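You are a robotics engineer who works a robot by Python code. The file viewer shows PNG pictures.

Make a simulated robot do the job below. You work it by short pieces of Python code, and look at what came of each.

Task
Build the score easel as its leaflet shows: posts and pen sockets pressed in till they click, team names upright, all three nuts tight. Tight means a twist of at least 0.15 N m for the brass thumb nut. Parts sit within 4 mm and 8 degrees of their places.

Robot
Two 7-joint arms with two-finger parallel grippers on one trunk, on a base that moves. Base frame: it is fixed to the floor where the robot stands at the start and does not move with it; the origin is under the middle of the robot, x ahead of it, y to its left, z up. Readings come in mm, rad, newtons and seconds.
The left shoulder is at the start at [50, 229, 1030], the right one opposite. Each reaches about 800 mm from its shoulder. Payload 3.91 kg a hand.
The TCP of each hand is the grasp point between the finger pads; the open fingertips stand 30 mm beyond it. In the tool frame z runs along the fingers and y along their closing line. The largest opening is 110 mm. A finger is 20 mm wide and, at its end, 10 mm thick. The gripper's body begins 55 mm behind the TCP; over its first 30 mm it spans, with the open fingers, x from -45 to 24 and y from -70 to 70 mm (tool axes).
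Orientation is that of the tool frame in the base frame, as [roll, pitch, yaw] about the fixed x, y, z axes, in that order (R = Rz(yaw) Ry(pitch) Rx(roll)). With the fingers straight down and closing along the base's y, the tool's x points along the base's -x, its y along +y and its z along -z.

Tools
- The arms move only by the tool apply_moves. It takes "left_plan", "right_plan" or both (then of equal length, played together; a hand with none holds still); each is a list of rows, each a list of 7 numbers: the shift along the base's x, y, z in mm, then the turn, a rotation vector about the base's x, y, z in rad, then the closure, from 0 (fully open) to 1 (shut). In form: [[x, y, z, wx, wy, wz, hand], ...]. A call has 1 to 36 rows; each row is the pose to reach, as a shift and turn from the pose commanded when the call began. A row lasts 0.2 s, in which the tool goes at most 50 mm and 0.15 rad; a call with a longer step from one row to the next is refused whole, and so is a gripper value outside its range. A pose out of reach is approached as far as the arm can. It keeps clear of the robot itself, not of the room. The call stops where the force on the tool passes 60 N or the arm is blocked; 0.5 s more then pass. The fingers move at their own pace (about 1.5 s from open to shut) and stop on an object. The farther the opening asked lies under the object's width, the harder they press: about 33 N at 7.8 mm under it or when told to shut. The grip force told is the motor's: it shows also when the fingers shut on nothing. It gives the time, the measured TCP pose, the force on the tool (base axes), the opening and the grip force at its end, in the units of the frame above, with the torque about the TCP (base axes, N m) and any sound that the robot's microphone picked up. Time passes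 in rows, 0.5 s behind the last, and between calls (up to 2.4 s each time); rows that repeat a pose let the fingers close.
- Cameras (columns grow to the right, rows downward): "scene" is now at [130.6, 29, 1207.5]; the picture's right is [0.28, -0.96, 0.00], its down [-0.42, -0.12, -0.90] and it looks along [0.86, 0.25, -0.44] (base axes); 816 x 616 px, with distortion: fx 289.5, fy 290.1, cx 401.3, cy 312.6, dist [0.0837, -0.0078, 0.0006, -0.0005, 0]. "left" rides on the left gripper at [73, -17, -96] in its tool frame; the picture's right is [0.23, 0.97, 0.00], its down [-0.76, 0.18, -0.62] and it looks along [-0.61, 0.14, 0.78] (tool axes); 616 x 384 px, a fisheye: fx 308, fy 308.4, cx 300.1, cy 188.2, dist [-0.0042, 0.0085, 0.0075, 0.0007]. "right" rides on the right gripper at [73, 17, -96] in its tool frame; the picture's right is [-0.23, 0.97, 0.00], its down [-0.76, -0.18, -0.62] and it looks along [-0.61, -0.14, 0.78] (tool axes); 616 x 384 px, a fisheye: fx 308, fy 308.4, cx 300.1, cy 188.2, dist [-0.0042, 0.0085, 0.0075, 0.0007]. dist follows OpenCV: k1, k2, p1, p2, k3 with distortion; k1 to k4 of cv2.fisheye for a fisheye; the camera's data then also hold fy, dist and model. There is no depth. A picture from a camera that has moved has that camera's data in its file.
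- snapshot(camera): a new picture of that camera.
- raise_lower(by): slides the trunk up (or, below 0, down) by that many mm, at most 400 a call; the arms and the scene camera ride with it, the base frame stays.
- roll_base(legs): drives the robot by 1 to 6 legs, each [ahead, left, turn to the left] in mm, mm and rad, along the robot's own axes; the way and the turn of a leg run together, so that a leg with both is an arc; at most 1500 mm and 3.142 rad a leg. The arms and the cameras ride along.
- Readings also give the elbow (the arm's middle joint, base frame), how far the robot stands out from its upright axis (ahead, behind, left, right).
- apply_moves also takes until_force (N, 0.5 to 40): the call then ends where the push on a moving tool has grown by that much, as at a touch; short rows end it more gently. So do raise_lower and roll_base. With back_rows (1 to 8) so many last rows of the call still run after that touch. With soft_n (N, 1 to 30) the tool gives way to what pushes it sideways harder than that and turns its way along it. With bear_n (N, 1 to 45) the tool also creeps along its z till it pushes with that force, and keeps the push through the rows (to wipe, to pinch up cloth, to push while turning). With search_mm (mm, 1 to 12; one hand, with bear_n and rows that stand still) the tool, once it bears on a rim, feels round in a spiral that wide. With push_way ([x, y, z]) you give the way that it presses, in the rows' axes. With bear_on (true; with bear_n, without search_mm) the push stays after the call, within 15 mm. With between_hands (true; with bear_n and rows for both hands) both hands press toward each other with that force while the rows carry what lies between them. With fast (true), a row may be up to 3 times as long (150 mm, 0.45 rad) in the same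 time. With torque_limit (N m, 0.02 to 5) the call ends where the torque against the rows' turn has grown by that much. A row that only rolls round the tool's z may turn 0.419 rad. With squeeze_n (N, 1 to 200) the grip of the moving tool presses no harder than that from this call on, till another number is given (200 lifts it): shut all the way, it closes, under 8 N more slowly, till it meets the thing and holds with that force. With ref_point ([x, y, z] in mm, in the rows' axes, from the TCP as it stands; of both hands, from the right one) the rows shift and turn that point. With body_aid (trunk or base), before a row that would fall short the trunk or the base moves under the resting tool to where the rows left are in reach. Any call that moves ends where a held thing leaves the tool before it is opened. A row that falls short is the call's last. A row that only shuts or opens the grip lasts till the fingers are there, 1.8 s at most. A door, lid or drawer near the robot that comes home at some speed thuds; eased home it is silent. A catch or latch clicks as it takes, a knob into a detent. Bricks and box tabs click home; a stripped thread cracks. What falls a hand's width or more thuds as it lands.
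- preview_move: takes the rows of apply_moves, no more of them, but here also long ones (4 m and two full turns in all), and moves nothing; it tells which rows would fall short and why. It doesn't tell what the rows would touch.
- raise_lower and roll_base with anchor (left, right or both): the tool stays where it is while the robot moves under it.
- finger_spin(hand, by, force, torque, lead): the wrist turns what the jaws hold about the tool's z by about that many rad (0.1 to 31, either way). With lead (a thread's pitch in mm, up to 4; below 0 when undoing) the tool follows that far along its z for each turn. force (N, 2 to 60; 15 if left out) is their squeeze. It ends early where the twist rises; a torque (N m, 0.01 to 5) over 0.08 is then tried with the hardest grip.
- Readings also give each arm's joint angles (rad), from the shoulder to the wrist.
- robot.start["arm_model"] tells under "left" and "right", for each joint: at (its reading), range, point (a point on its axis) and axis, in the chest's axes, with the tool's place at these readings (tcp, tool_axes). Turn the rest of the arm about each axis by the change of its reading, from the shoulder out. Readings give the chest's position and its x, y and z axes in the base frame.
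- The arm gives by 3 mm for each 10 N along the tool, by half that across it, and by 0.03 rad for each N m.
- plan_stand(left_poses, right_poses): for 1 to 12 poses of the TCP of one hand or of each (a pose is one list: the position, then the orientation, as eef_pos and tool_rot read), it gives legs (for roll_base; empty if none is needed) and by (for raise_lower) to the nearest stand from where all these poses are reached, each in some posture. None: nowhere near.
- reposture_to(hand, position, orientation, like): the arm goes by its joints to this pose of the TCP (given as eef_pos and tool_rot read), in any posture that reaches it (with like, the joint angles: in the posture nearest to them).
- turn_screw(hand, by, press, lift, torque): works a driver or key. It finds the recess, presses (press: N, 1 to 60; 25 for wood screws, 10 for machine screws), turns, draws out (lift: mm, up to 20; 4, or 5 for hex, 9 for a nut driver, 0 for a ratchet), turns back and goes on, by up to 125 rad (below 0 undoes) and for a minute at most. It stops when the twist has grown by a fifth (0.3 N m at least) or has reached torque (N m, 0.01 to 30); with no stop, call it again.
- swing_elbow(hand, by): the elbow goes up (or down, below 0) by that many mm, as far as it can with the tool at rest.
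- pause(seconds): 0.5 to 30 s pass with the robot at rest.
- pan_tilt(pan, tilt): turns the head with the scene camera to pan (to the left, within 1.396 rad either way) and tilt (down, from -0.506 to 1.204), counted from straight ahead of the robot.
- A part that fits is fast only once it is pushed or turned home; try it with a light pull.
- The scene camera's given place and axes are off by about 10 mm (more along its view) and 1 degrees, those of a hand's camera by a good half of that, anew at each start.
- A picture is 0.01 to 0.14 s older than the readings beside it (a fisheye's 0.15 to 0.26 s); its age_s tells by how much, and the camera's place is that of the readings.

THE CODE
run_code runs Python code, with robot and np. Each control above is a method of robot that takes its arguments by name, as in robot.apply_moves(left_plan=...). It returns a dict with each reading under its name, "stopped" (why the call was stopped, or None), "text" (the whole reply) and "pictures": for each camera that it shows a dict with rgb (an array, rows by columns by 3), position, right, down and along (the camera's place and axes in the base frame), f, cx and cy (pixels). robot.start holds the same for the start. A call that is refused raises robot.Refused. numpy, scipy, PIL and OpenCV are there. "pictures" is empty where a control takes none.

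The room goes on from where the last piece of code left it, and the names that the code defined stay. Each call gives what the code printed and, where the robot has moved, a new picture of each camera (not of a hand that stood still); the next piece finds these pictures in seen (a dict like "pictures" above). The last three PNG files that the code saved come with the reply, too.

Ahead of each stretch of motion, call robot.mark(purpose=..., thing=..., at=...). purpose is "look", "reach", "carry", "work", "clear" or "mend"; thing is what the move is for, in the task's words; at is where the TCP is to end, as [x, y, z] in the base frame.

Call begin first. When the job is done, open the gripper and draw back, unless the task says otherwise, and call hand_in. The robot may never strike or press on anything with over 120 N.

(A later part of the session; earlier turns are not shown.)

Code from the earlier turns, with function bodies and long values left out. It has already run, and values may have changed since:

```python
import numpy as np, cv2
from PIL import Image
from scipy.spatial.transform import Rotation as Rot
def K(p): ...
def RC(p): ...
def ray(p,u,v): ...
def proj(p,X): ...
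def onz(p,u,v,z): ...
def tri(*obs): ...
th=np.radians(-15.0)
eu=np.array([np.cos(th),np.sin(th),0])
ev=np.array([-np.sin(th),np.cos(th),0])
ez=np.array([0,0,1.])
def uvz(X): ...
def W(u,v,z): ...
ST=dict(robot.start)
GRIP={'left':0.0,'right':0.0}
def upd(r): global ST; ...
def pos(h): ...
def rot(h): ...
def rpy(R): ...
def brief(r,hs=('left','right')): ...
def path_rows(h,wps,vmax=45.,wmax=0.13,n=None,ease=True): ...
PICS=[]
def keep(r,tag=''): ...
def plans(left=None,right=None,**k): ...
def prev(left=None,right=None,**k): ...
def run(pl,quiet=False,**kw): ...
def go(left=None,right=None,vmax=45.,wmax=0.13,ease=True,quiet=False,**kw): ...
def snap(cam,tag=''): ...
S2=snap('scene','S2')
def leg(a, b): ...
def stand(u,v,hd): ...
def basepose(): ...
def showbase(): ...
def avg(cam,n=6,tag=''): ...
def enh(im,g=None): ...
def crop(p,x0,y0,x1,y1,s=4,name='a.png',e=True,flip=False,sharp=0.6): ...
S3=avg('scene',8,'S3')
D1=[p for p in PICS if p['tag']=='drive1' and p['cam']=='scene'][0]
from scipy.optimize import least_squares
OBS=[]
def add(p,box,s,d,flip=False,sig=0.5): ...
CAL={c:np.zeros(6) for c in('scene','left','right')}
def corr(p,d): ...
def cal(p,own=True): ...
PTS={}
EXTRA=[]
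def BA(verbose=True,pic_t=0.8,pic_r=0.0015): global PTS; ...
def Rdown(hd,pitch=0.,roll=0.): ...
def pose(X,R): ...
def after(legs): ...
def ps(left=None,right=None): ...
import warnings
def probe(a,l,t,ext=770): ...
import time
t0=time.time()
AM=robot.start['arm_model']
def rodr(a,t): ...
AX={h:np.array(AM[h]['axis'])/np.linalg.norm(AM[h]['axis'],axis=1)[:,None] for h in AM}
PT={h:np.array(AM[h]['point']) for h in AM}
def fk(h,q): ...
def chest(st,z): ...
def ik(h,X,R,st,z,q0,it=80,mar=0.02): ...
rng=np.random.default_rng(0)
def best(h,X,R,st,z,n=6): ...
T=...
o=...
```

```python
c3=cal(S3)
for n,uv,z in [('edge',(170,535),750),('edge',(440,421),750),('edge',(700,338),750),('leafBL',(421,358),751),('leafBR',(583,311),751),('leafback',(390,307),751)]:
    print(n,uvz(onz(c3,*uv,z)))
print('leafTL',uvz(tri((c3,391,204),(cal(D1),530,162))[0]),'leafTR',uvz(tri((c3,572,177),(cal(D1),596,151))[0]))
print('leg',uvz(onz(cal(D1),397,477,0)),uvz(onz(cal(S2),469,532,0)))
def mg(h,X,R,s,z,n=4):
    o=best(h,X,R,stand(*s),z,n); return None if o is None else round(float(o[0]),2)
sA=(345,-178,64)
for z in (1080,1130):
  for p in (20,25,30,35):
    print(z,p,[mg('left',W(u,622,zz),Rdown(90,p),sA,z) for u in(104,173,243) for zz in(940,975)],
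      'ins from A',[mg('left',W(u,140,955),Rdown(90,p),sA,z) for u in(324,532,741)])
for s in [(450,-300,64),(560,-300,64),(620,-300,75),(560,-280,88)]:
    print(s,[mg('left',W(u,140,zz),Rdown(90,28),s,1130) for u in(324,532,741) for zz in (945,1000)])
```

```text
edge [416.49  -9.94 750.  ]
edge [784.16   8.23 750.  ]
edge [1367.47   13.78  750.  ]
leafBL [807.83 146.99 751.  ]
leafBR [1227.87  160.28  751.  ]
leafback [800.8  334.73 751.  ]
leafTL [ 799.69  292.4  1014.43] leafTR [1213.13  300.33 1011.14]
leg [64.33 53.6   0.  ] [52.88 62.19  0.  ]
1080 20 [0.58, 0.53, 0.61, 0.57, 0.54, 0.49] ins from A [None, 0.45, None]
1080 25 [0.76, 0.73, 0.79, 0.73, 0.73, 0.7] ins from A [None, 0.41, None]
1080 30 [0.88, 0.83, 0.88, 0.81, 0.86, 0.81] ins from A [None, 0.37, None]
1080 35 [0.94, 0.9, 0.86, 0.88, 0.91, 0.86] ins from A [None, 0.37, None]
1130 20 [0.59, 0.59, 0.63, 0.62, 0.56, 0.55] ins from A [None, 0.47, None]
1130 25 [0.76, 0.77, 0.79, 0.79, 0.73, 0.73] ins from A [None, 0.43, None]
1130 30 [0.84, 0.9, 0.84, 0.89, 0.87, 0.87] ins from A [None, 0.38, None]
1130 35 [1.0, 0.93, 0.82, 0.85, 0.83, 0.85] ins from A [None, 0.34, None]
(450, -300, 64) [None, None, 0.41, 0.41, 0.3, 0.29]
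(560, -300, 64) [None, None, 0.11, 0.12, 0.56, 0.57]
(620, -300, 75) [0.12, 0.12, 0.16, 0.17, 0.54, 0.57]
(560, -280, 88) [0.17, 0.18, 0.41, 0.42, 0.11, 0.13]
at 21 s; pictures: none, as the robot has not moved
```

```python
QN={h:np.array(robot.start[h+'_joint angles']) for h in('left','right')}
def ikc(h,X,R,st,z,q0=None,it=40):
    # IK with null-space centring
    lo,hi=np.array(AM[h]['range']).T; q0=QN[h] if q0 is None else q0
    q,e,pts=ik(h,X,R,st,z,q0,mar=-0.6)
    if e>3e-3: return None
    def cost(q): m=np.minimum(q-lo,hi-q); m[3]=min(hi[3]-q[3],q[3]+0.2); return np.sum(np.exp(-m/0.12))
    step=0.25
    for _ in range(it):
        p,Rr,P,axs=fk(h,q); J=np.r_[np.cross(axs,p-P).T/300,axs.T]; n=np.linalg.svd(J)[2][-1]
        c0=cost(q); cand=[]
        for sg in(1,-1):
            q2,e2,p2=ik(h,X,R,st,z,q+sg*step*n,it=8,mar=-0.6)
            if e2<3e-3: cand.append((cost(q2),q2,p2))
        cand.sort(key=lambda a:a[0])
        if cand and cand[0][0]<c0: q,pts=cand[0][1],cand[0][2]
        else:
            step/=2
            if step<0.05: break
    m=np.minimum(q-lo,hi-q); return m.min(),int(m.argmin())+1,q,pts
def mg(h,X,R,s,z,q0=None):
    o=ikc(h,X,R,stand(*s),z,q0); return '  --  ' if o is None else '%.2f/%d'%(o[0],o[1])
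for z in (1130,1180,1230):
  for p in (12,16,20):
    print(z,p,[mg('left',W(u,622,zz),Rdown(90,p),sA,z) for u in(104,173,243) for zz in(940,)],
      'ins from A',[mg('left',W(u,140,955),Rdown(90,p),sA,z) for u in(324,532,741)])
for z in(1130,1200):
  for s in [(345,-330,64),(450,-300,64),(560,-300,64),(560,-380,64),(620,-300,75),(560,-280,88),(650,-330,88),(500,-230,75)]:
    print(z,s,[mg('left',W(u,140,zz),Rdown(90,18),s,z) for u in(324,532,741) for zz in (945,1000)])
```

```text
1130 12 ['  --  ', '  --  ', '  --  '] ins from A ['-0.06/4', '0.51/2', '-0.20/2']
1130 16 ['0.38/4', '0.44/4', '0.31/4'] ins from A ['-0.08/4', '0.48/2', '-0.20/2']
1130 20 ['0.59/4', '0.63/4', '0.55/4'] ins from A ['-0.11/4', '0.45/2', '-0.21/2']
1180 12 ['  --  ', '  --  ', '  --  '] ins from A ['-0.04/4', '0.50/2', '-0.20/2']
1180 16 ['0.32/4', '0.38/4', '0.21/4'] ins from A ['-0.07/4', '0.47/2', '-0.21/2']
1180 20 ['0.55/4', '0.59/4', '0.51/4'] ins from A ['-0.09/4', '0.44/2', '-0.21/2']
1230 12 ['  --  ', '  --  ', '  --  '] ins from A ['0.01/4', '0.50/2', '-0.24/2']
1230 16 ['  --  ', '0.10/4', '  --  '] ins from A ['-0.01/4', '0.47/2', '-0.24/2']
1230 20 ['0.43/4', '0.48/4', '0.37/4'] ins from A ['-0.03/4', '0.44/2', '-0.24/2']
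1130 (345, -330, 64) ['0.31/4', '0.33/4', '0.62/6', '0.61/6', '  --  ', '  --  ']
1130 (450, -300, 64) ['0.06/4', '0.08/4', '0.48/4', '0.50/4', '0.31/2', '0.31/2']
1130 (560, -300, 64) ['0.05/4', '0.07/4', '0.20/4', '0.22/4', '0.61/6', '0.61/6']
1130 (560, -380, 64) ['0.34/4', '0.36/4', '0.47/4', '0.48/4', '0.65/6', '0.60/6']
1130 (620, -300, 75) ['0.22/4', '0.24/4', '0.26/4', '0.28/4', '0.59/2', '0.59/2']
1130 (560, -280, 88) ['0.28/4', '0.29/4', '0.51/4', '0.53/4', '0.14/2', '0.14/2']
1130 (650, -330, 88) ['0.53/4', '0.54/4', '0.54/4', '0.55/4', '0.42/2', '0.42/2']
1130 (500, -230, 75) ['-0.07/4', '-0.05/4', '0.32/4', '0.34/4', '0.20/2', '0.20/2']
1200 (345, -330, 64) ['0.34/4', '0.31/4', '0.64/2', '0.64/6', '  --  ', '  --  ']
1200 (450, -300, 64) ['0.10/4', '0.06/4', '0.51/4', '0.48/4', '0.31/2', '0.31/2']
1200 (560, -300, 64) ['0.09/4', '0.06/4', '0.24/4', '0.20/4', '0.62/6', '0.63/6']
1200 (560, -380, 64) ['0.38/4', '0.35/4', '0.50/4', '0.47/4', '0.66/6', '0.64/6']
1200 (620, -300, 75) ['0.25/4', '0.22/4', '0.30/4', '0.26/4', '0.59/2', '0.59/2']
1200 (560, -280, 88) ['0.31/4', '0.28/4', '0.54/4', '0.51/4', '0.14/2', '0.15/2']
1200 (650, -330, 88) ['0.56/4', '0.53/4', '0.57/4', '0.54/4', '0.42/2', '0.42/2']
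1200 (500, -230, 75) ['-0.03/4', '-0.07/4', '0.36/4', '0.32/4', '0.19/2', '0.20/2']
at 21 s; pictures: none, as the robot has not moved
```

```python
sA=(350,-187,64)
robot.mark(purpose="reach", thing="teal post", at=list(W(104,622,940)))
r=upd(robot.raise_lower(by=100)); print(r['stopped'])
r=upd(robot.pan_tilt(pan=0.6,tilt=0.75))
def drive(s,**k):
    L=leg(basepose(),stand(*s)); r=upd(robot.roll_base(legs=[L],**k)); brief(r,()); showbase(); return r
r=drive(sA); brief(r)
S5=avg('scene',6,'S5'); L5=avg('left',6,'L5')
```

```text
None
t 27.4 stopped: None
base (795.8, -427.2, 0.861) uv [ 352.64 -192.49] hd 64.33166616076387 chest [796.0, -426.7, 1130.7] out [436.0, 295.0, 579.0, 585.0]
t 27.4 stopped: None
  left pos [ 745.1  128.7 1124.7] uvz [ 159.79  331.35 1124.7 ] rot [3.141, -0.001, -2.281] F [0.1, -0.7, 0.1] T [0.01, 0.01, 0.03] open 110.2 gf 0.1 q [2.066, 1.276, -1.567, 1.749, 1.813, -2.011, 0.527]
  right pos [1312.1 -408.2 1160.6] uvz [ 846.43  -40.51 1160.6 ] rot [3.141, 0.0, -2.281] F [-0.4, 0.4, 0.9] T [0.05, -0.03, 0.04] open 110.0 gf 0.0 q [2.525, 1.267, -1.953, 1.838, -1.15, 2.009, -2.529]
at 27 s; pictures: scene, right, left
```

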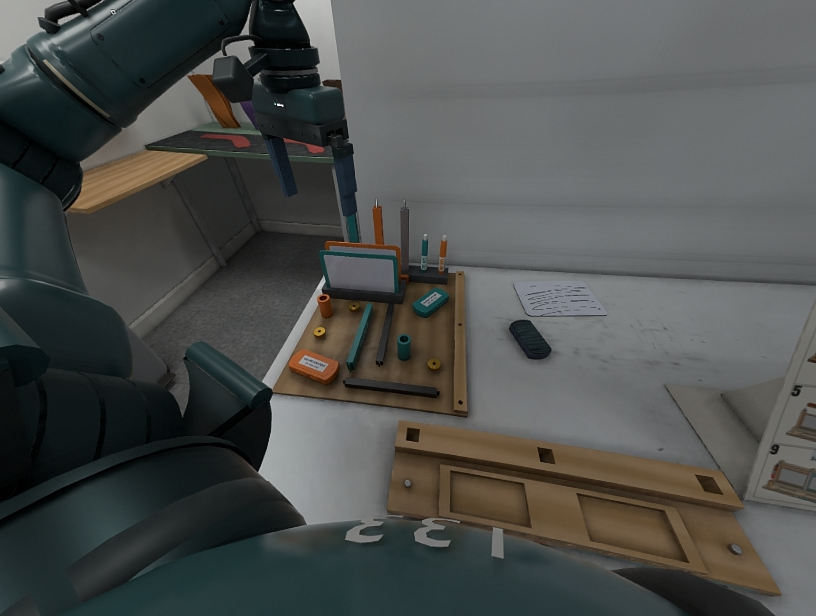

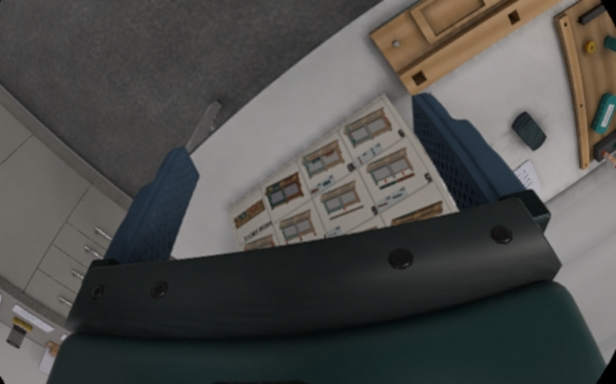

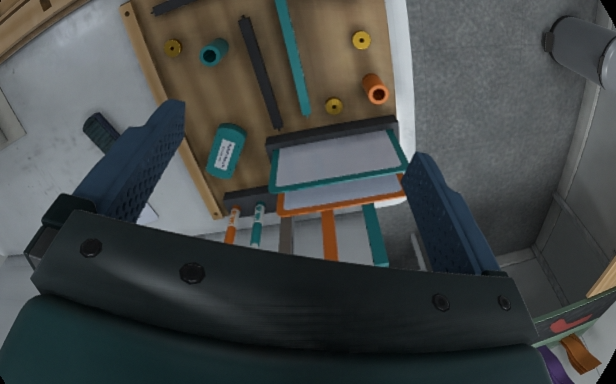

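```python
R5=avg('right',6,'R5')
crop(S5,270,185,490,450,5,'a.png')
crop(L5,110,0,430,280,4,'b.png',flip=True)
crop(S5,380,405,790,605,4,'c.png')
```

```text
at 27 s; pictures: a.png, b.png, c.png
```

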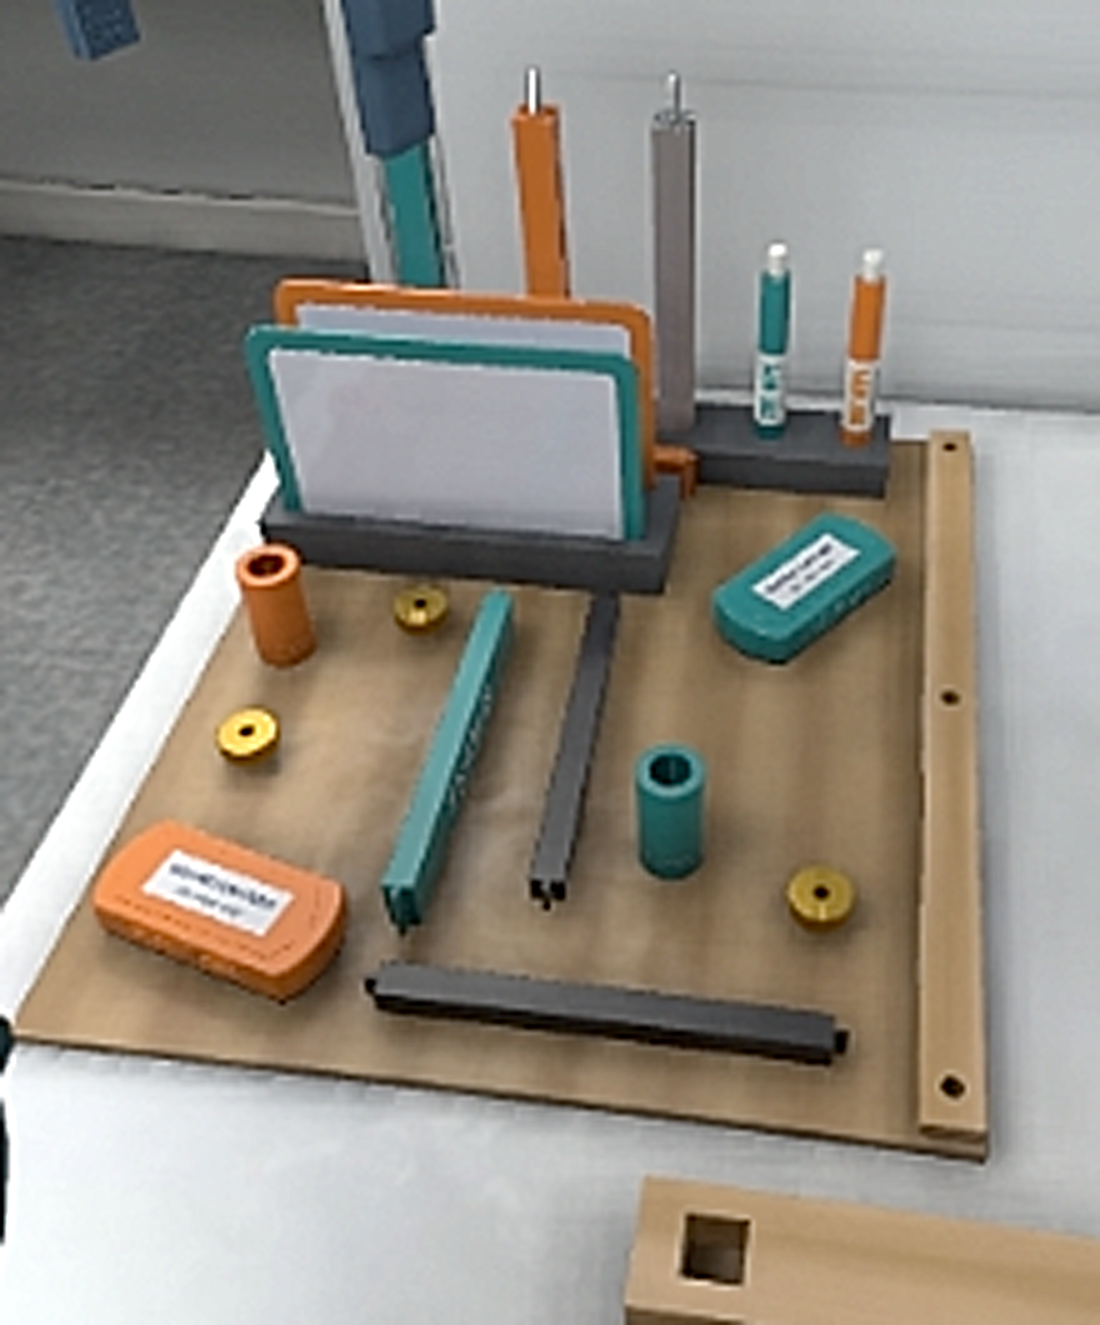

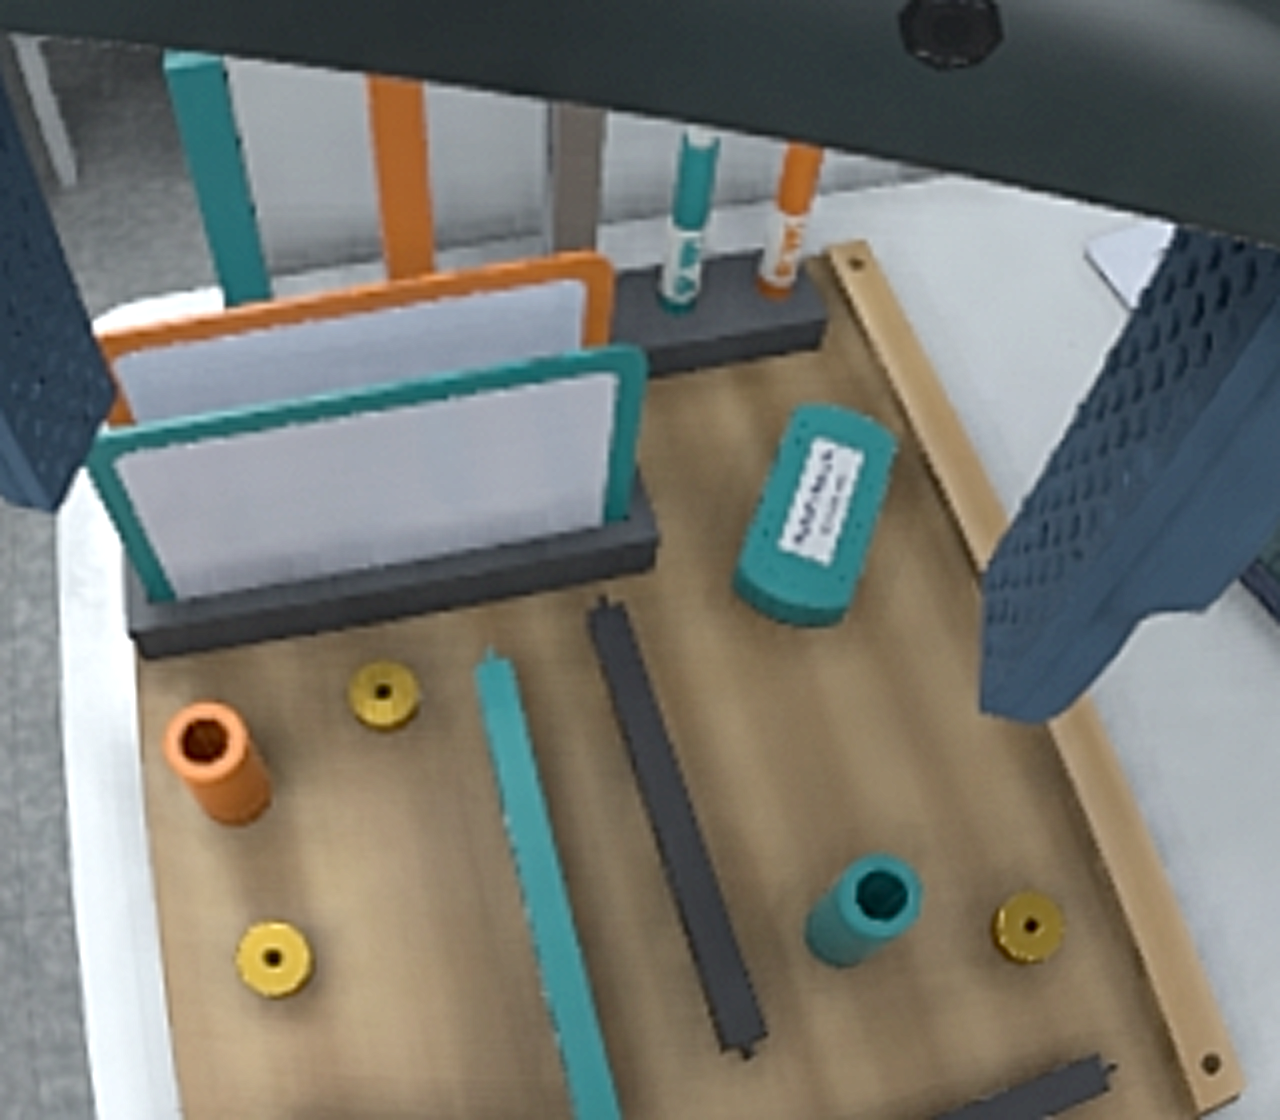

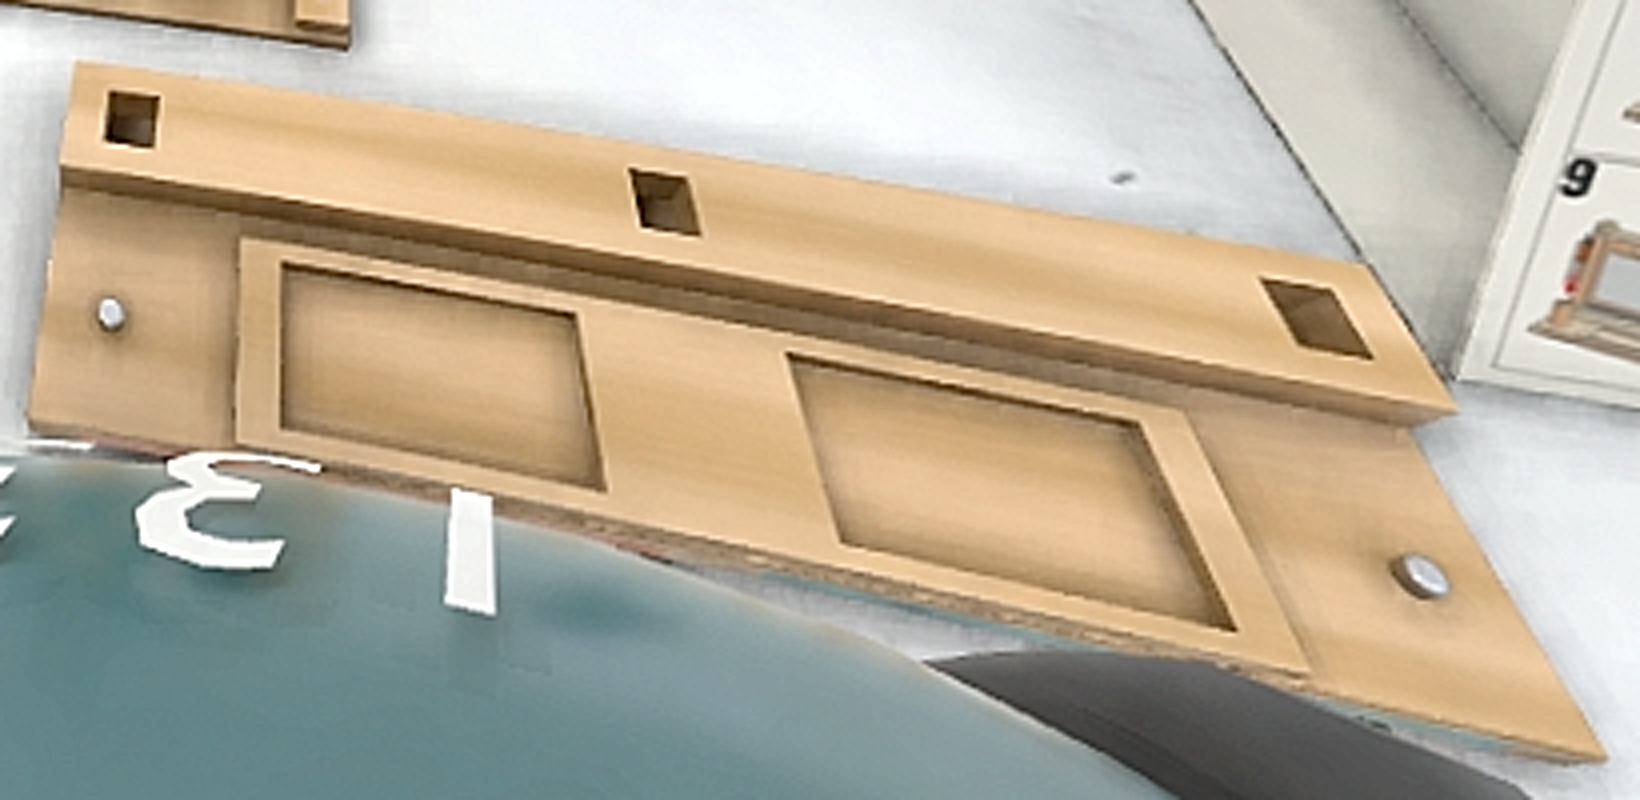

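```python
add(S5,(270,185,0,0),5,dict(oStud=(533,71),gStud=(674,76),tPen=(778,250),oPen=(873,258),barF=(949,446),barM=(949,696),barN=(952,1085),nutA=(821,891),nutB=(420,604),nutC=(247,730),tSock=(670,768),oSock=(268,564),trayNL=(12,1034),
   tbL=(270,348),tbR=(617,376),obL=(296,304),obR=(630,325)))
add(S5,(380,405,0,0),4,dict(hL=(132,119),hM=(664,203),hR=(1315,319),pegL=(110,311),pegR=(1428,576),rBL=(76,60),rFL=(61,163),rBR=(1369,266),rFR=(1460,413),bFR=(1607,758),
   e1BL=(281,260),e1BR=(577,311),e1FR=(607,492),e1FL=(281,429),e2BL=(786,351),e2BR=(1138,420),e2FR=(1239,632),e2FL=(839,542)))
add(L5,(110,0,430,280),4,dict(nutA=(1031,925),nutB=(383,691),nutC=(273,958),tSock=(882,894),oSock=(204,740),barF=(856,262),barN=(1211,1063),tbL=(113,455),tbR=(619,372),obL=(116,355),obR=(584,279)),flip=True)
BA()
def overlay(p,box,s,lines=(),pts=(),name='a.png',flip=False,own=True,sharp=0.4,g=None):
    c=cal(p,own); x0,y0,x1,y1=box; im=enh(p['rgb'][y0:y1,x0:x1],g); im=cv2.resize(im,None,fx=s,fy=s,interpolation=cv2.INTER_CUBIC)
    if sharp: im=cv2.addWeighted(im,1+sharp,cv2.GaussianBlur(im,(0,0),s*0.9),-sharp,0)
    tf=lambda uv:((np.atleast_2d(uv)-[x0,y0]+0.5)*s-0.5)
    cols=[(255,0,0),(0,255,0),(255,0,255),(0,128,255),(255,255,0)]
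    for k,L in enumerate(lines):
        col=cols[0]
        if isinstance(L,tuple): L,col=L[0],cols[L[1]]
        L=np.array(L); Q=np.concatenate([np.linspace(L[i],L[i+1],8) for i in range(len(L)-1)])
        cv2.polylines(im,[np.round(tf(proj(c,Q))*16).astype(np.int32)],False,col,1,cv2.LINE_AA,4)
    for X in pts:
        q=tf(proj(c,X))[0]; cv2.drawMarker(im,(int(round(q[0])),int(round(q[1]))),(255,0,0),cv2.MARKER_CROSS,9,1)
    if flip: im=im[::-1,::-1]
    if name: Image.fromarray(np.ascontiguousarray(im)).save(name)
    return im
def boxl(c,R,half,col=0):
    S=np.array([[-1,-1],[1,-1],[1,1],[-1,1],[-1,-1]]); out=[]
    f=lambda a,b,d:np.array(c)+R@(np.array([a,b,d])*half)
    for d in(-1,1): out.append(([f(a,b,d) for a,b in S],col))
    for a,b in S[:4]: out.append(([f(a,b,-1),f(a,b,1)],col))
    return out
def fingers(p,op):
    out=[]
    for sg in(1,-1): out+=boxl(p['tcp']+p['R']@[0,sg*(op/2+5),15],p['R'],[10,5,15])
    return out
a=overlay(L5,(120,85,210,175),8,fingers(L5,110.2),name=None,g=0.5); b=overlay(L5,(385,135,475,225),8,fingers(L5,110.2),name=None,g=0.5)
c=overlay(R5,(130,135,220,225),8,fingers(R5,110),name=None,g=0.5); d=overlay(R5,(395,85,485,175),8,fingers(R5,110),name=None,g=0.5)
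Image.fromarray(np.vstack([np.hstack([a,b]),np.hstack([c,d])])).save('a.png')
```

```text
scene [-5.17  2.68  1.41] [-0.38 -0.37  0.74] sd [1.68 2.91 2.62] [0.12 0.11 0.12]
left [-0.96  2.52  2.16] [ 0.01  0.23 -0.21] sd [1.86 2.54 2.82] [0.2  0.2  0.14]
right [0.83 3.2  3.8 ] [-0.54 -0.12  0.69] sd [2.5  2.87 3.56] [0.25 0.23 0.19]
scene S3 rms 0.21 dd [ 0.02  0.04 -0.28] [-0.01 -0.03 -0.03] []
scene S2 rms 0.20 dd [-0.07 -0.12 -0.06] [0.03 0.01 0.03] []
scene start rms 0.30 dd [ 0.15 -0.06  0.21] [0.   0.03 0.01] []
left La rms 0.22 dd [-0.15 -0.17 -0.06] [0.02 0.   0.  ] []
scene drive1 rms 0.34 dd [ 0.13  0.04 -0.25] [-0.01 -0.   -0.  ] [('bFL', array([ 1.3, -0.3]))]
right Ra rms 0.36 dd [0.03 0.12 0.09] [-0.02 -0.    0.02] [('bFR', array([-0.1,  1.5]))]
scene S5 rms 0.23 dd [-0.31  0.14  0.38] [-0.01 -0.02 -0.  ] []
left L5 rms 0.14 dd [0.12 0.27 0.11] [-0.02  0.01 -0.01] []
bFL [299.62  41.43 769.11] sd [1.47 1.64 3.33]
bFR [766.94  43.61 768.5 ] sd [1.74 1.76 3.46]
barF [404.43 641.7  768.97] sd [1.64 2.25 3.77]
barM [405.23 434.15 768.62] sd [1.47 1.83 3.53]
barN [406.48 226.72 768.  ] sd [1.4  1.62 3.35]
e1BL [388.71 103.2  777.77] sd [1.4  1.65 3.36]
e1BR [497.85 103.63 777.64] sd [1.46 1.69 3.39]
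e1FL [389.62  50.14 778.02] sd [1.42 1.65 3.34]
e1FR [497.63  50.61 777.32] sd [1.47 1.67 3.36]
e2BL [568.86 103.82 777.53] sd [1.5  1.69 3.33]
e2BR [677.21 104.46 777.47] sd [1.59 1.73 3.39]
e2FL [568.9   51.42 777.58] sd [1.51 1.68 3.31]
e2FR [678.01  51.84 777.57] sd [1.62 1.71 3.37]
gStud [244.4  623.28 984.47] sd [1.52 1.83 3.55]
hL [325.19 142.3  792.  ] sd [1.38 1.59 3.32]
hM [532.71 142.97 792.13] sd [1.45 1.66 3.31]
hR [740.64 144.06 791.68] sd [1.66 1.77 3.42]
nutA [351.35 306.49 772.31] sd [1.38 1.57 3.37]
nutB [133.45 461.09 773.08] sd [1.5  1.74 3.65]
nutC [ 76.34 362.57 773.61] sd [1.52 1.53 3.48]
oPen [349.59 623.72 896.12] sd [1.53 1.96 3.58]
oSock [ 68.75 435.17 815.02] sd [1.55 1.54 3.53]
oStud [174.86 622.01 984.8 ] sd [1.51 1.75 3.54]
obL [ 60.01 553.44 888.92] sd [1.66 4.05 4.98]
obR [231.64 552.2  890.  ] sd [1.79 2.73 4.19]
pegL [325.36  76.73 775.68] sd [1.42 1.6  3.32]
pegR [741.55  78.03 776.23] sd [1.68 1.74 3.42]
rBL [298.29 163.62 792.35] sd [1.39 1.65 3.4 ]
rBR [767.45 165.11 792.17] sd [1.69 1.8  3.45]
rFL [298.27 121.08 790.47] sd [1.41 1.64 3.4 ]
rFR [768.   122.62 791.12] sd [1.7  1.78 3.44]
tPen [299.28 623.99 897.29] sd [1.55 1.97 3.57]
tSock [283.72 329.21 814.5 ] sd [1.35 1.52 3.37]
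tStud [107.51 625.72 983.22] sd [4.79 3.67 3.93]
tbL [ 58.86 510.62 888.28] sd [1.62 3.22 4.65]
tbR [232.9  508.61 889.08] sd [1.68 2.3  4.04]
trayFL [ 32.03 661.34 754.42] sd [4.96 4.54 5.26]
trayNL [ 34.04 206.82 754.96] sd [1.63 1.61 3.42]
at 27 s; pictures: a.png
```

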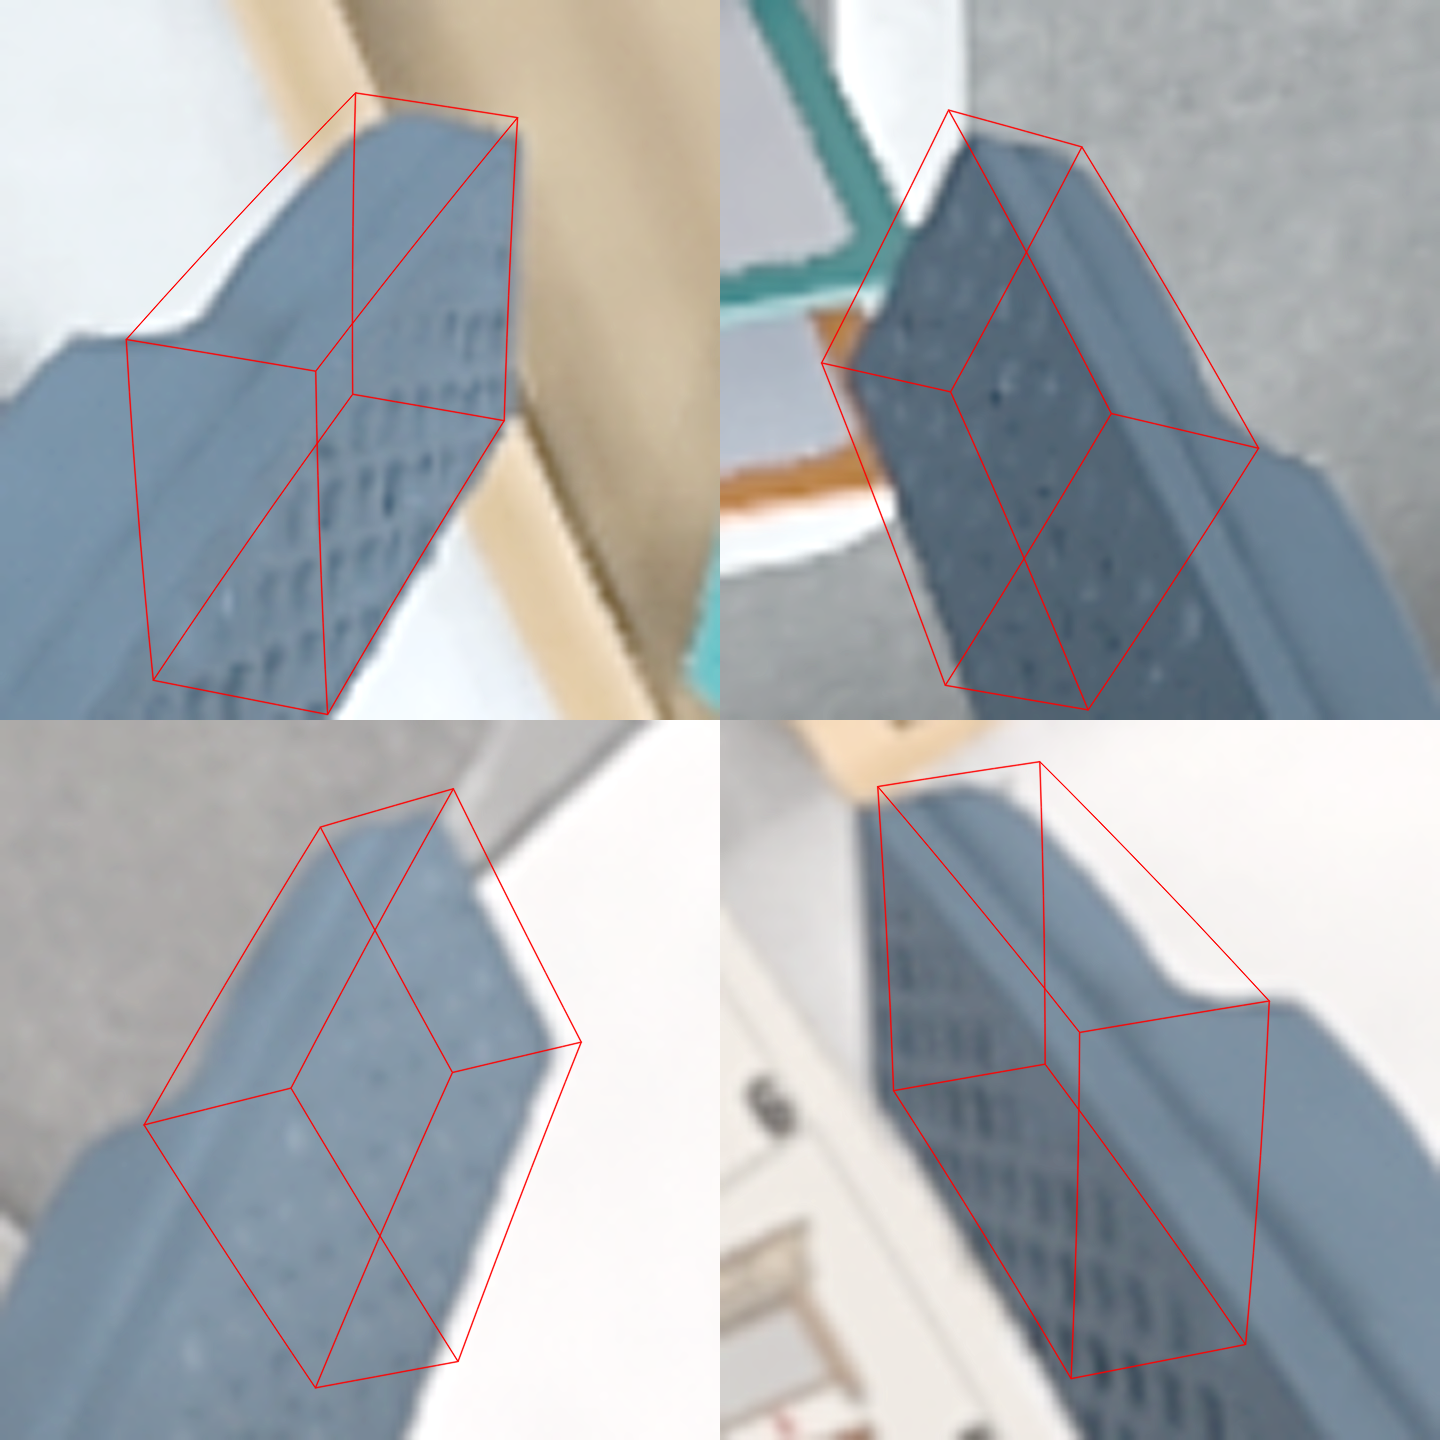

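```python
for p in PICS:
    if 'tcp' in p: print(p['cam'],p['tag'],p['R'].T@(p['position']-p['tcp']),(p['R'].T@RC(p)).T.ravel().round(4).tolist())
TC={}
for h in('left','right'):
    ps_=[p for p in PICS if p['cam']==h and 'tcp' in p]
    q={k:ps_[0][k] for k in('f','fy','cx','cy','dist','model')}; q['position']=np.mean([p['R'].T@(p['position']-p['tcp']) for p in ps_],0)
    q['right'],q['down'],q['along']=np.mean([p['R'].T@RC(p) for p in ps_],0).T; TC[h]=q
KN=[]
def addk(h,box,s,X,uv,sig=0.8): KN.append((h,np.array(X,float),np.array([box[0]+(uv[0]+.5)/s-.5,box[1]+(uv[1]+.5)/s-.5]),sig))
addk('left',(120,85),8,(10,-55,30),(520,141)); addk('left',(120,85),8,(-10,-55,30),(522,408))
addk('left',(385,135),8,(10,55,30),(248,131)); addk('left',(385,135),8,(-10,55,30),(126,372))
addk('right',(130,135),8,(10,-55,30),(437,90)); addk('right',(130,135),8,(-10,-55,30),(555,323))
addk('right',(395,85),8,(10,55,30),(137,81)); addk('right',(395,85),8,(-10,55,30),(156,378))
from scipy.sparse import lil_matrix
def BA(show=None,pic_t=0.7,pic_r=0.0015,quiet=False):
    global PTS,SDS
    pics=[]
    for o in OBS:
        if not any(o[0] is q for q in pics): pics.append(o[0])
    names=sorted({o[1] for o in OBS if sum(1 for b in OBS if b[1]==o[1])>=2})
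    obs=[o for o in OBS if o[1] in names]
    X0=[PTS[n] if n in PTS else tri(*[(cal(o[0]),o[2],o[3]) for o in obs if o[1]==n])[0] for n in names]
    cams=list(CAL); x0=np.r_[np.concatenate([CAL[c] for c in cams]),np.concatenate([p.get('dd',np.zeros(6)) for p in pics]),np.ravel(X0)]
    pri={'scene':np.r_[7,7,10,[0.014]*3],'left':np.r_[4,4,5,[0.008]*3],'right':np.r_[4,4,5,[0.008]*3]}
    grp=[([names.index(o[1]) for o in obs if o[0] is p],np.array([[o[2],o[3]] for o in obs if o[0] is p]),np.array([o[4] for o in obs if o[0] is p])) for p in pics]
    def f(x,full=False):
        C=x[:18].reshape(3,6); D=x[18:18+6*len(pics)].reshape(-1,6); X=x[18+6*len(pics):].reshape(-1,3); out=[]; rs=[]
        for i,p in enumerate(pics):
            if not grp[i][0]: rs.append([]); continue
            e=np.atleast_2d(proj(corr(p,C[cams.index(p['cam'])]+D[i]),X[grp[i][0]]))-grp[i][1]; rs.append(e); out.append((e/grp[i][2][:,None]).ravel())
        tc={h:corr(TC[h],C[cams.index(h)]) for h in TC}
        kn=[(proj(tc[h],Xk)-uv) for h,Xk,uv,sg in KN]
        if full: return rs,kn
        out+=[e/k[3] for e,k in zip(kn,KN)]
        out+=[C[i]/pri[c] for i,c in enumerate(cams)]; out.append((D/np.r_[[pic_t]*3,[pic_r]*3]).ravel())
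        Pd={n:X[i] for i,n in enumerate(names)}
        for g in EXTRA: out.append(np.atleast_1d(g(Pd)))
        return np.concatenate(out)
    s=least_squares(f,x0,loss='soft_l1',f_scale=2.0,x_scale='jac',max_nfev=25,ftol=1e-5); x=s.x
    sd=np.sqrt(np.diag(np.linalg.inv(s.jac.T@s.jac)))
    for i,c in enumerate(cams): CAL[c]=x[6*i:6*i+6].copy(); print(c,CAL[c][:3],np.degrees(CAL[c][3:]),'sd',sd[6*i:6*i+3],np.degrees(sd[6*i+3:6*i+6]))
    for i,p in enumerate(pics): p['dd']=x[18+6*i:24+6*i].copy()
    X=x[18+6*len(pics):].reshape(-1,3); PTS.update({n:X[i] for i,n in enumerate(names)}); SD=sd[18+6*len(pics):].reshape(-1,3)
    rs,kn=f(x,True)
    for i,(p,e) in enumerate(zip(pics,rs)):
        if len(e) and (not quiet or i>=len(pics)-3): print(p['cam'],p['tag'],'rms %.2f'%np.sqrt(np.mean(e**2)),'dd',p['dd'][:3],np.degrees(p['dd'][3:]),[(names[j],np.round(ee,1)) for j,ee in zip(grp[i][0],e) if np.linalg.norm(ee)>1.2])
    if not quiet: print('known',np.round(kn,1).tolist())
    for i,n in enumerate(names):
        if show is None or n in show: print(n,uvz(PTS[n]),'sd',SD[i])
BA(show=['hL','hM','hR','tStud','oStud','gStud','pegL','pegR','trayNL','barN','barM','barF'])
```

```text
right drive1 [ 70.79  17.16 -95.64] [-0.2265, 0.974, -0.0006, -0.762, -0.1776, -0.6228, -0.6066, -0.1406, 0.7824]
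left drive1 [ 73.65 -16.66 -95.73] [0.2275, 0.9737, 0.0009, -0.7621, 0.1786, -0.6222, -0.606, 0.1408, 0.7828]
left stand1 [ 72.71 -15.79 -97.33] [0.2268, 0.974, 0.0022, -0.762, 0.1789, -0.6224, -0.6066, 0.1395, 0.7826]
right stand1 [ 73.02  18.24 -97.96] [-0.2274, 0.9738, -0.0003, -0.7633, -0.1783, -0.6209, -0.6048, -0.141, 0.7838]
right Ra [ 73.02  18.24 -97.96] [-0.2274, 0.9738, -0.0003, -0.7633, -0.1783, -0.6209, -0.6048, -0.141, 0.7838]
left La [ 72.71 -15.79 -97.33] [0.2268, 0.974, 0.0022, -0.762, 0.1789, -0.6224, -0.6066, 0.1395, 0.7826]
left L5 [ 72.71 -15.96 -94.14] [0.2285, 0.9735, 0.0014, -0.7609, 0.1795, -0.6236, -0.6073, 0.1413, 0.7818]
right R5 [ 72.6   16.23 -96.09] [-0.2262, 0.9741, 0.0015, -0.7625, -0.1761, -0.6225, -0.6061, -0.142, 0.7826]
scene [-4.84  4.63  3.67] [-0.37 -0.35  0.73] sd [1.13 1.53 1.08] [0.11 0.09 0.1 ]
left [-1.63  0.95  4.85] [-0.    0.18 -0.22] sd [0.57 0.55 0.6 ] [0.18 0.17 0.11]
right [1.11 1.88 4.55] [-0.63 -0.24  0.62] sd [0.47 0.58 0.57] [0.21 0.14 0.13]
scene S3 rms 0.21 dd [-0.02  0.02 -0.3 ] [-0.   -0.03 -0.02] []
scene S2 rms 0.20 dd [-0.12 -0.14  0.  ] [0.03 0.   0.03] []
scene start rms 0.30 dd [ 0.08 -0.    0.17] [-0.    0.02  0.01] []
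left La rms 0.22 dd [-0.09 -0.23 -0.18] [0.03 0.   0.  ] []
scene drive1 rms 0.34 dd [ 0.13  0.02 -0.17] [-0.01  0.   -0.  ] [('bFL', array([ 1.2, -0.3]))]
right Ra rms 0.37 dd [0.04 0.13 0.16] [-0.02 -0.01  0.03] [('bFR', array([-0.1,  1.6]))]
scene S5 rms 0.23 dd [-0.13  0.15  0.31] [-0.02  0.   -0.01] []
left L5 rms 0.14 dd [0.19 0.21 0.06] [-0.02  0.02 -0.  ] []
known [[1.2, -1.4], [-0.7, 3.3], [0.1, -1.0], [-0.7, 0.6], [-0.5, -1.0], [0.9, 1.3], [-0.0, -0.6], [-0.2, 0.4]]
barF [405.31 641.7  766.45] sd [1.26 2.07 2.05]
barM [406.01 434.33 766.  ] sd [1.07 1.52 1.66]
barN [407.24 226.94 765.37] sd [0.95 1.13 1.38]
gStud [245.2  623.37 981.72] sd [1.12 1.66 1.56]
hL [325.96 142.59 789.36] sd [0.85 0.97 1.35]
hM [533.34 143.18 789.59] sd [0.98 1.   1.36]
hR [741.1  144.22 789.33] sd [1.02 1.06 1.46]
oStud [175.69 622.1  982.03] sd [1.11 1.57 1.55]
pegL [326.14  77.06 773.05] sd [0.87 0.94 1.36]
pegR [742.01  78.22 773.86] sd [1.03 1.   1.49]
tStud [108.37 625.84 980.47] sd [4.67 3.6  2.32]
trayNL [ 35.07 207.13 752.19] sd [1.15 1.18 1.48]
at 27 s; pictures: none, as the robot has not moved
```

```python
EST={}
def mpos(h): return np.array(ST[h+'_eef_pos'],float)
def mrot(h): return Rot.from_euler('xyz',ST[h+'_tool_rot']).as_matrix()
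def pos(h): return EST[h][0].copy() if h in EST else mpos(h)
def rot(h): return EST[h][1].copy() if h in EST else mrot(h)
def reset_est(*hs):
    for h in hs or('left','right'): EST.pop(h,None)
LOG=[]
def run(pl,quiet=False,**kw):
    old={h:(pos(h),rot(h)) for h in('left','right')}
    r=upd(robot.apply_moves(**pl,**kw)); LOG.append((pl,kw,r['text']))
    for h in('left','right'):
        row=pl[h+'_plan'][-1] if h+'_plan' in pl else [0]*6+[GRIP[h]]
        GRIP[h]=row[6]
        P=old[h][0]+row[:3]; R=Rot.from_rotvec(row[3:6]).as_matrix()@old[h][1]
        if r.get('stopped') or any(k in kw for k in('bear_n','soft_n','ref_point','body_aid')) or np.linalg.norm(P-mpos(h))>3.5: EST.pop(h,None); continue
        w=0.7 if np.linalg.norm(row[:3])>40 else 0.4
        EST[h]=(P+w*(mpos(h)-P),Rot.from_rotvec(w*Rot.from_matrix(mrot(h)@R.T).as_rotvec()).as_matrix()@R)
    if not quiet: brief(r,[h for h in('left','right') if h+'_plan' in pl])
    return r
def drive(s,**k):
    L=leg(basepose(),stand(*s)); r=upd(robot.roll_base(legs=[L],**k)); reset_est(); brief(r,()); showbase(); return r
def brief(r,hs=('left','right')):
    print('t',r.get('t'),'stopped:',r.get('stopped'))
    B=np.array([eu,ev,ez])
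    for h in hs:
        if h+'_eef_pos' in r:
            R=B@mrot(h)
            print(' ',h,'uvz',uvz(r[h+'_eef_pos']),'z',np.round(R[:,2],3).tolist(),'y',np.round(R[:,1],3).tolist(),'Fuvz',B@r[h+'_ft_force'],'T',B@r[h+'_torque'],'open',r[h+'_opening'],'gf',r[h+'_gripper_force'],'\n    q',r[h+'_joint angles'],'elbow',uvz(r[h+'_elbow']).round(),'chest',r['chest position'][2])
    known=('t:','left_','right_','trunk travel','robot x','stands out','chest','head pan')
    for l in r['text'].split('\n'):
        if not l.startswith(known) and l.strip(): print('  >>',l)
def cl(mm): return float(np.clip(1-mm/110,0,1))
Rp=Rdown(90,20); G=W(106,622,940)
wp=[(G-95*Rp[:,2],Rp,cl(52))]
prev(left=wp+[(G,)])
robot.mark(purpose="reach", thing="teal post", at=list(G))
r=go(left=wp)
L6=avg('left',6,'L6'); S6=avg('scene',4,'S6')
crop(L6,150,0,470,280,4,'a.png',flip=True)
```

```text
every row is in reach
t 29.5 stopped: None
  left uvz [ 103.05  592.15 1024.1 ] z [-0.001, 0.337, -0.941] y [-1.0, -0.0, 0.001] Fuvz [ 0.41  0.42 -0.5 ] T [-0.01  0.02 -0.02] open 51.8 gf 0.1 
    q [1.754, 0.913, -1.649, 0.733, 1.503, -1.368, 0.271] elbow [  47.  237. 1165.] chest 1128.3
  >> left joints allow a turn about the tool's z of: [3.142, -2.618]
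at 29 s; pictures: scene, left, a.png
```

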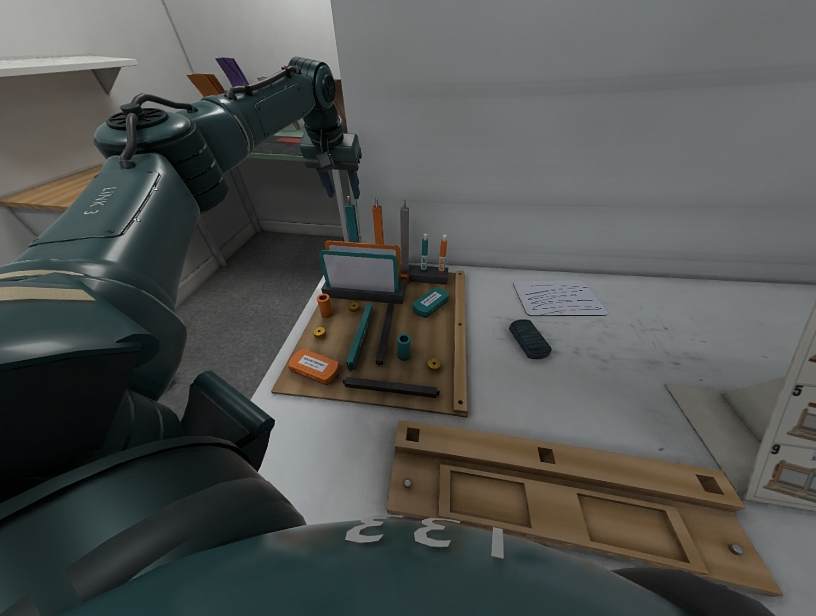

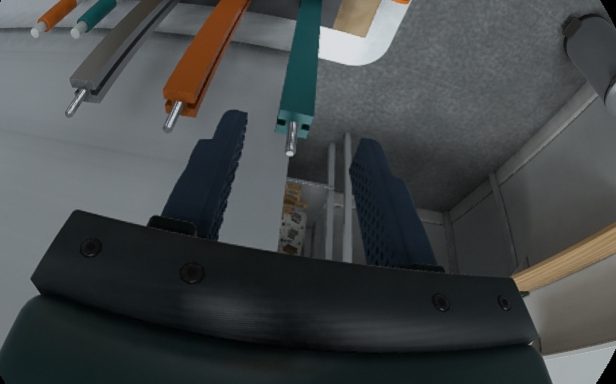

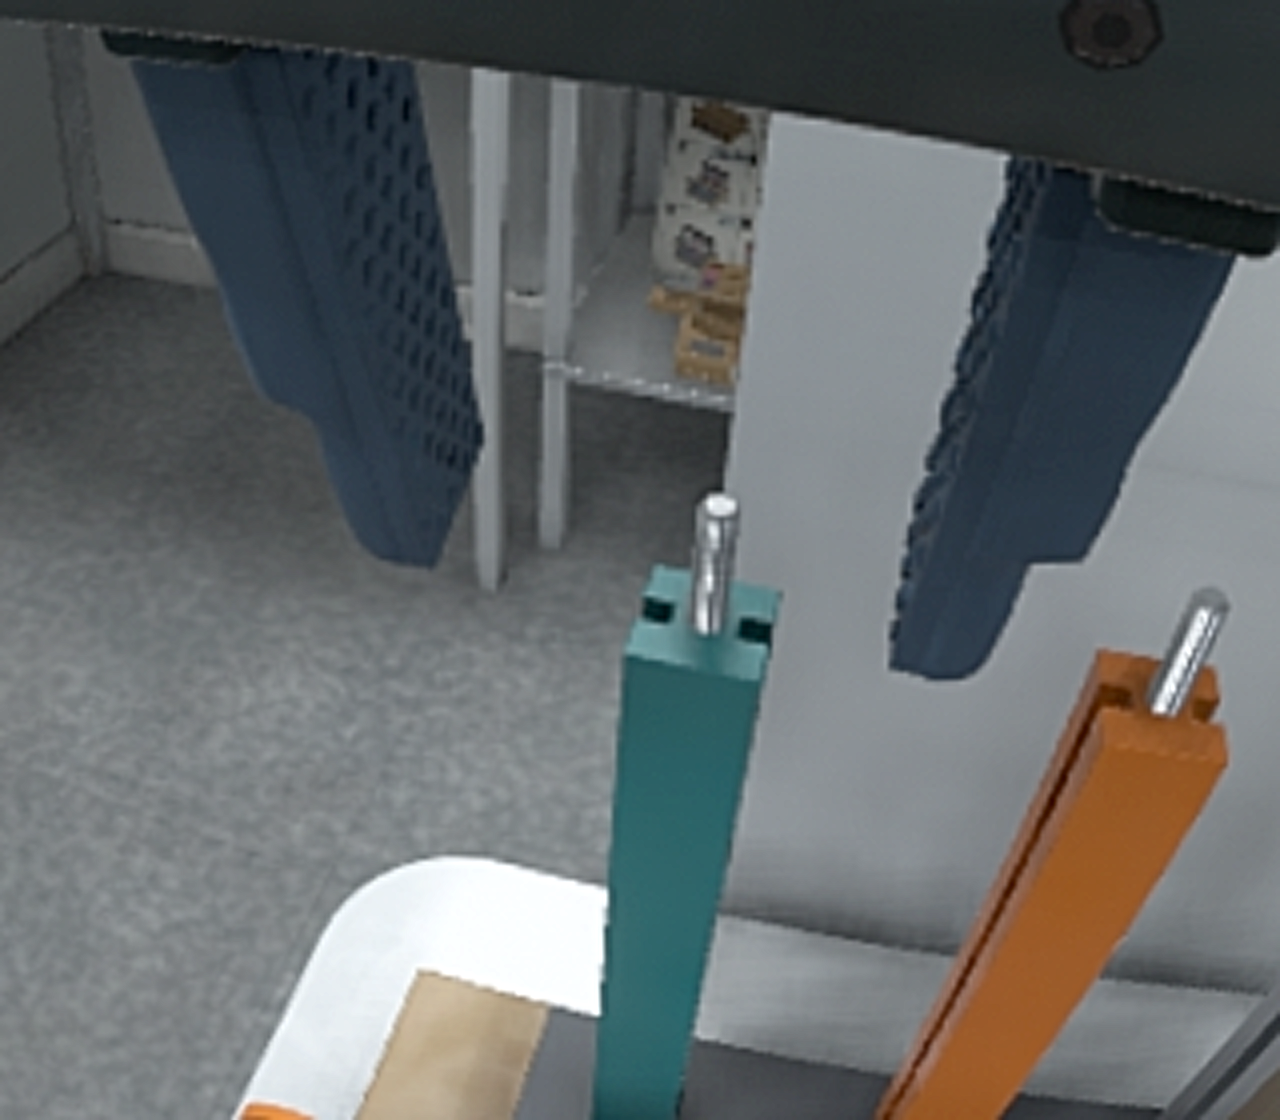

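```python
print('tcp from cam',uvz(L6['position']-L6['R']@TC['left']['position']))
crop(L6,55,60,325,170,6,'a.png',sharp=0.3)
crop(S6,310,150,460,290,8,'b.png',sharp=0.3)
```

```text
tcp from cam [ 104.83  593.06 1023.63]
at 29 s; pictures: a.png, b.png
```

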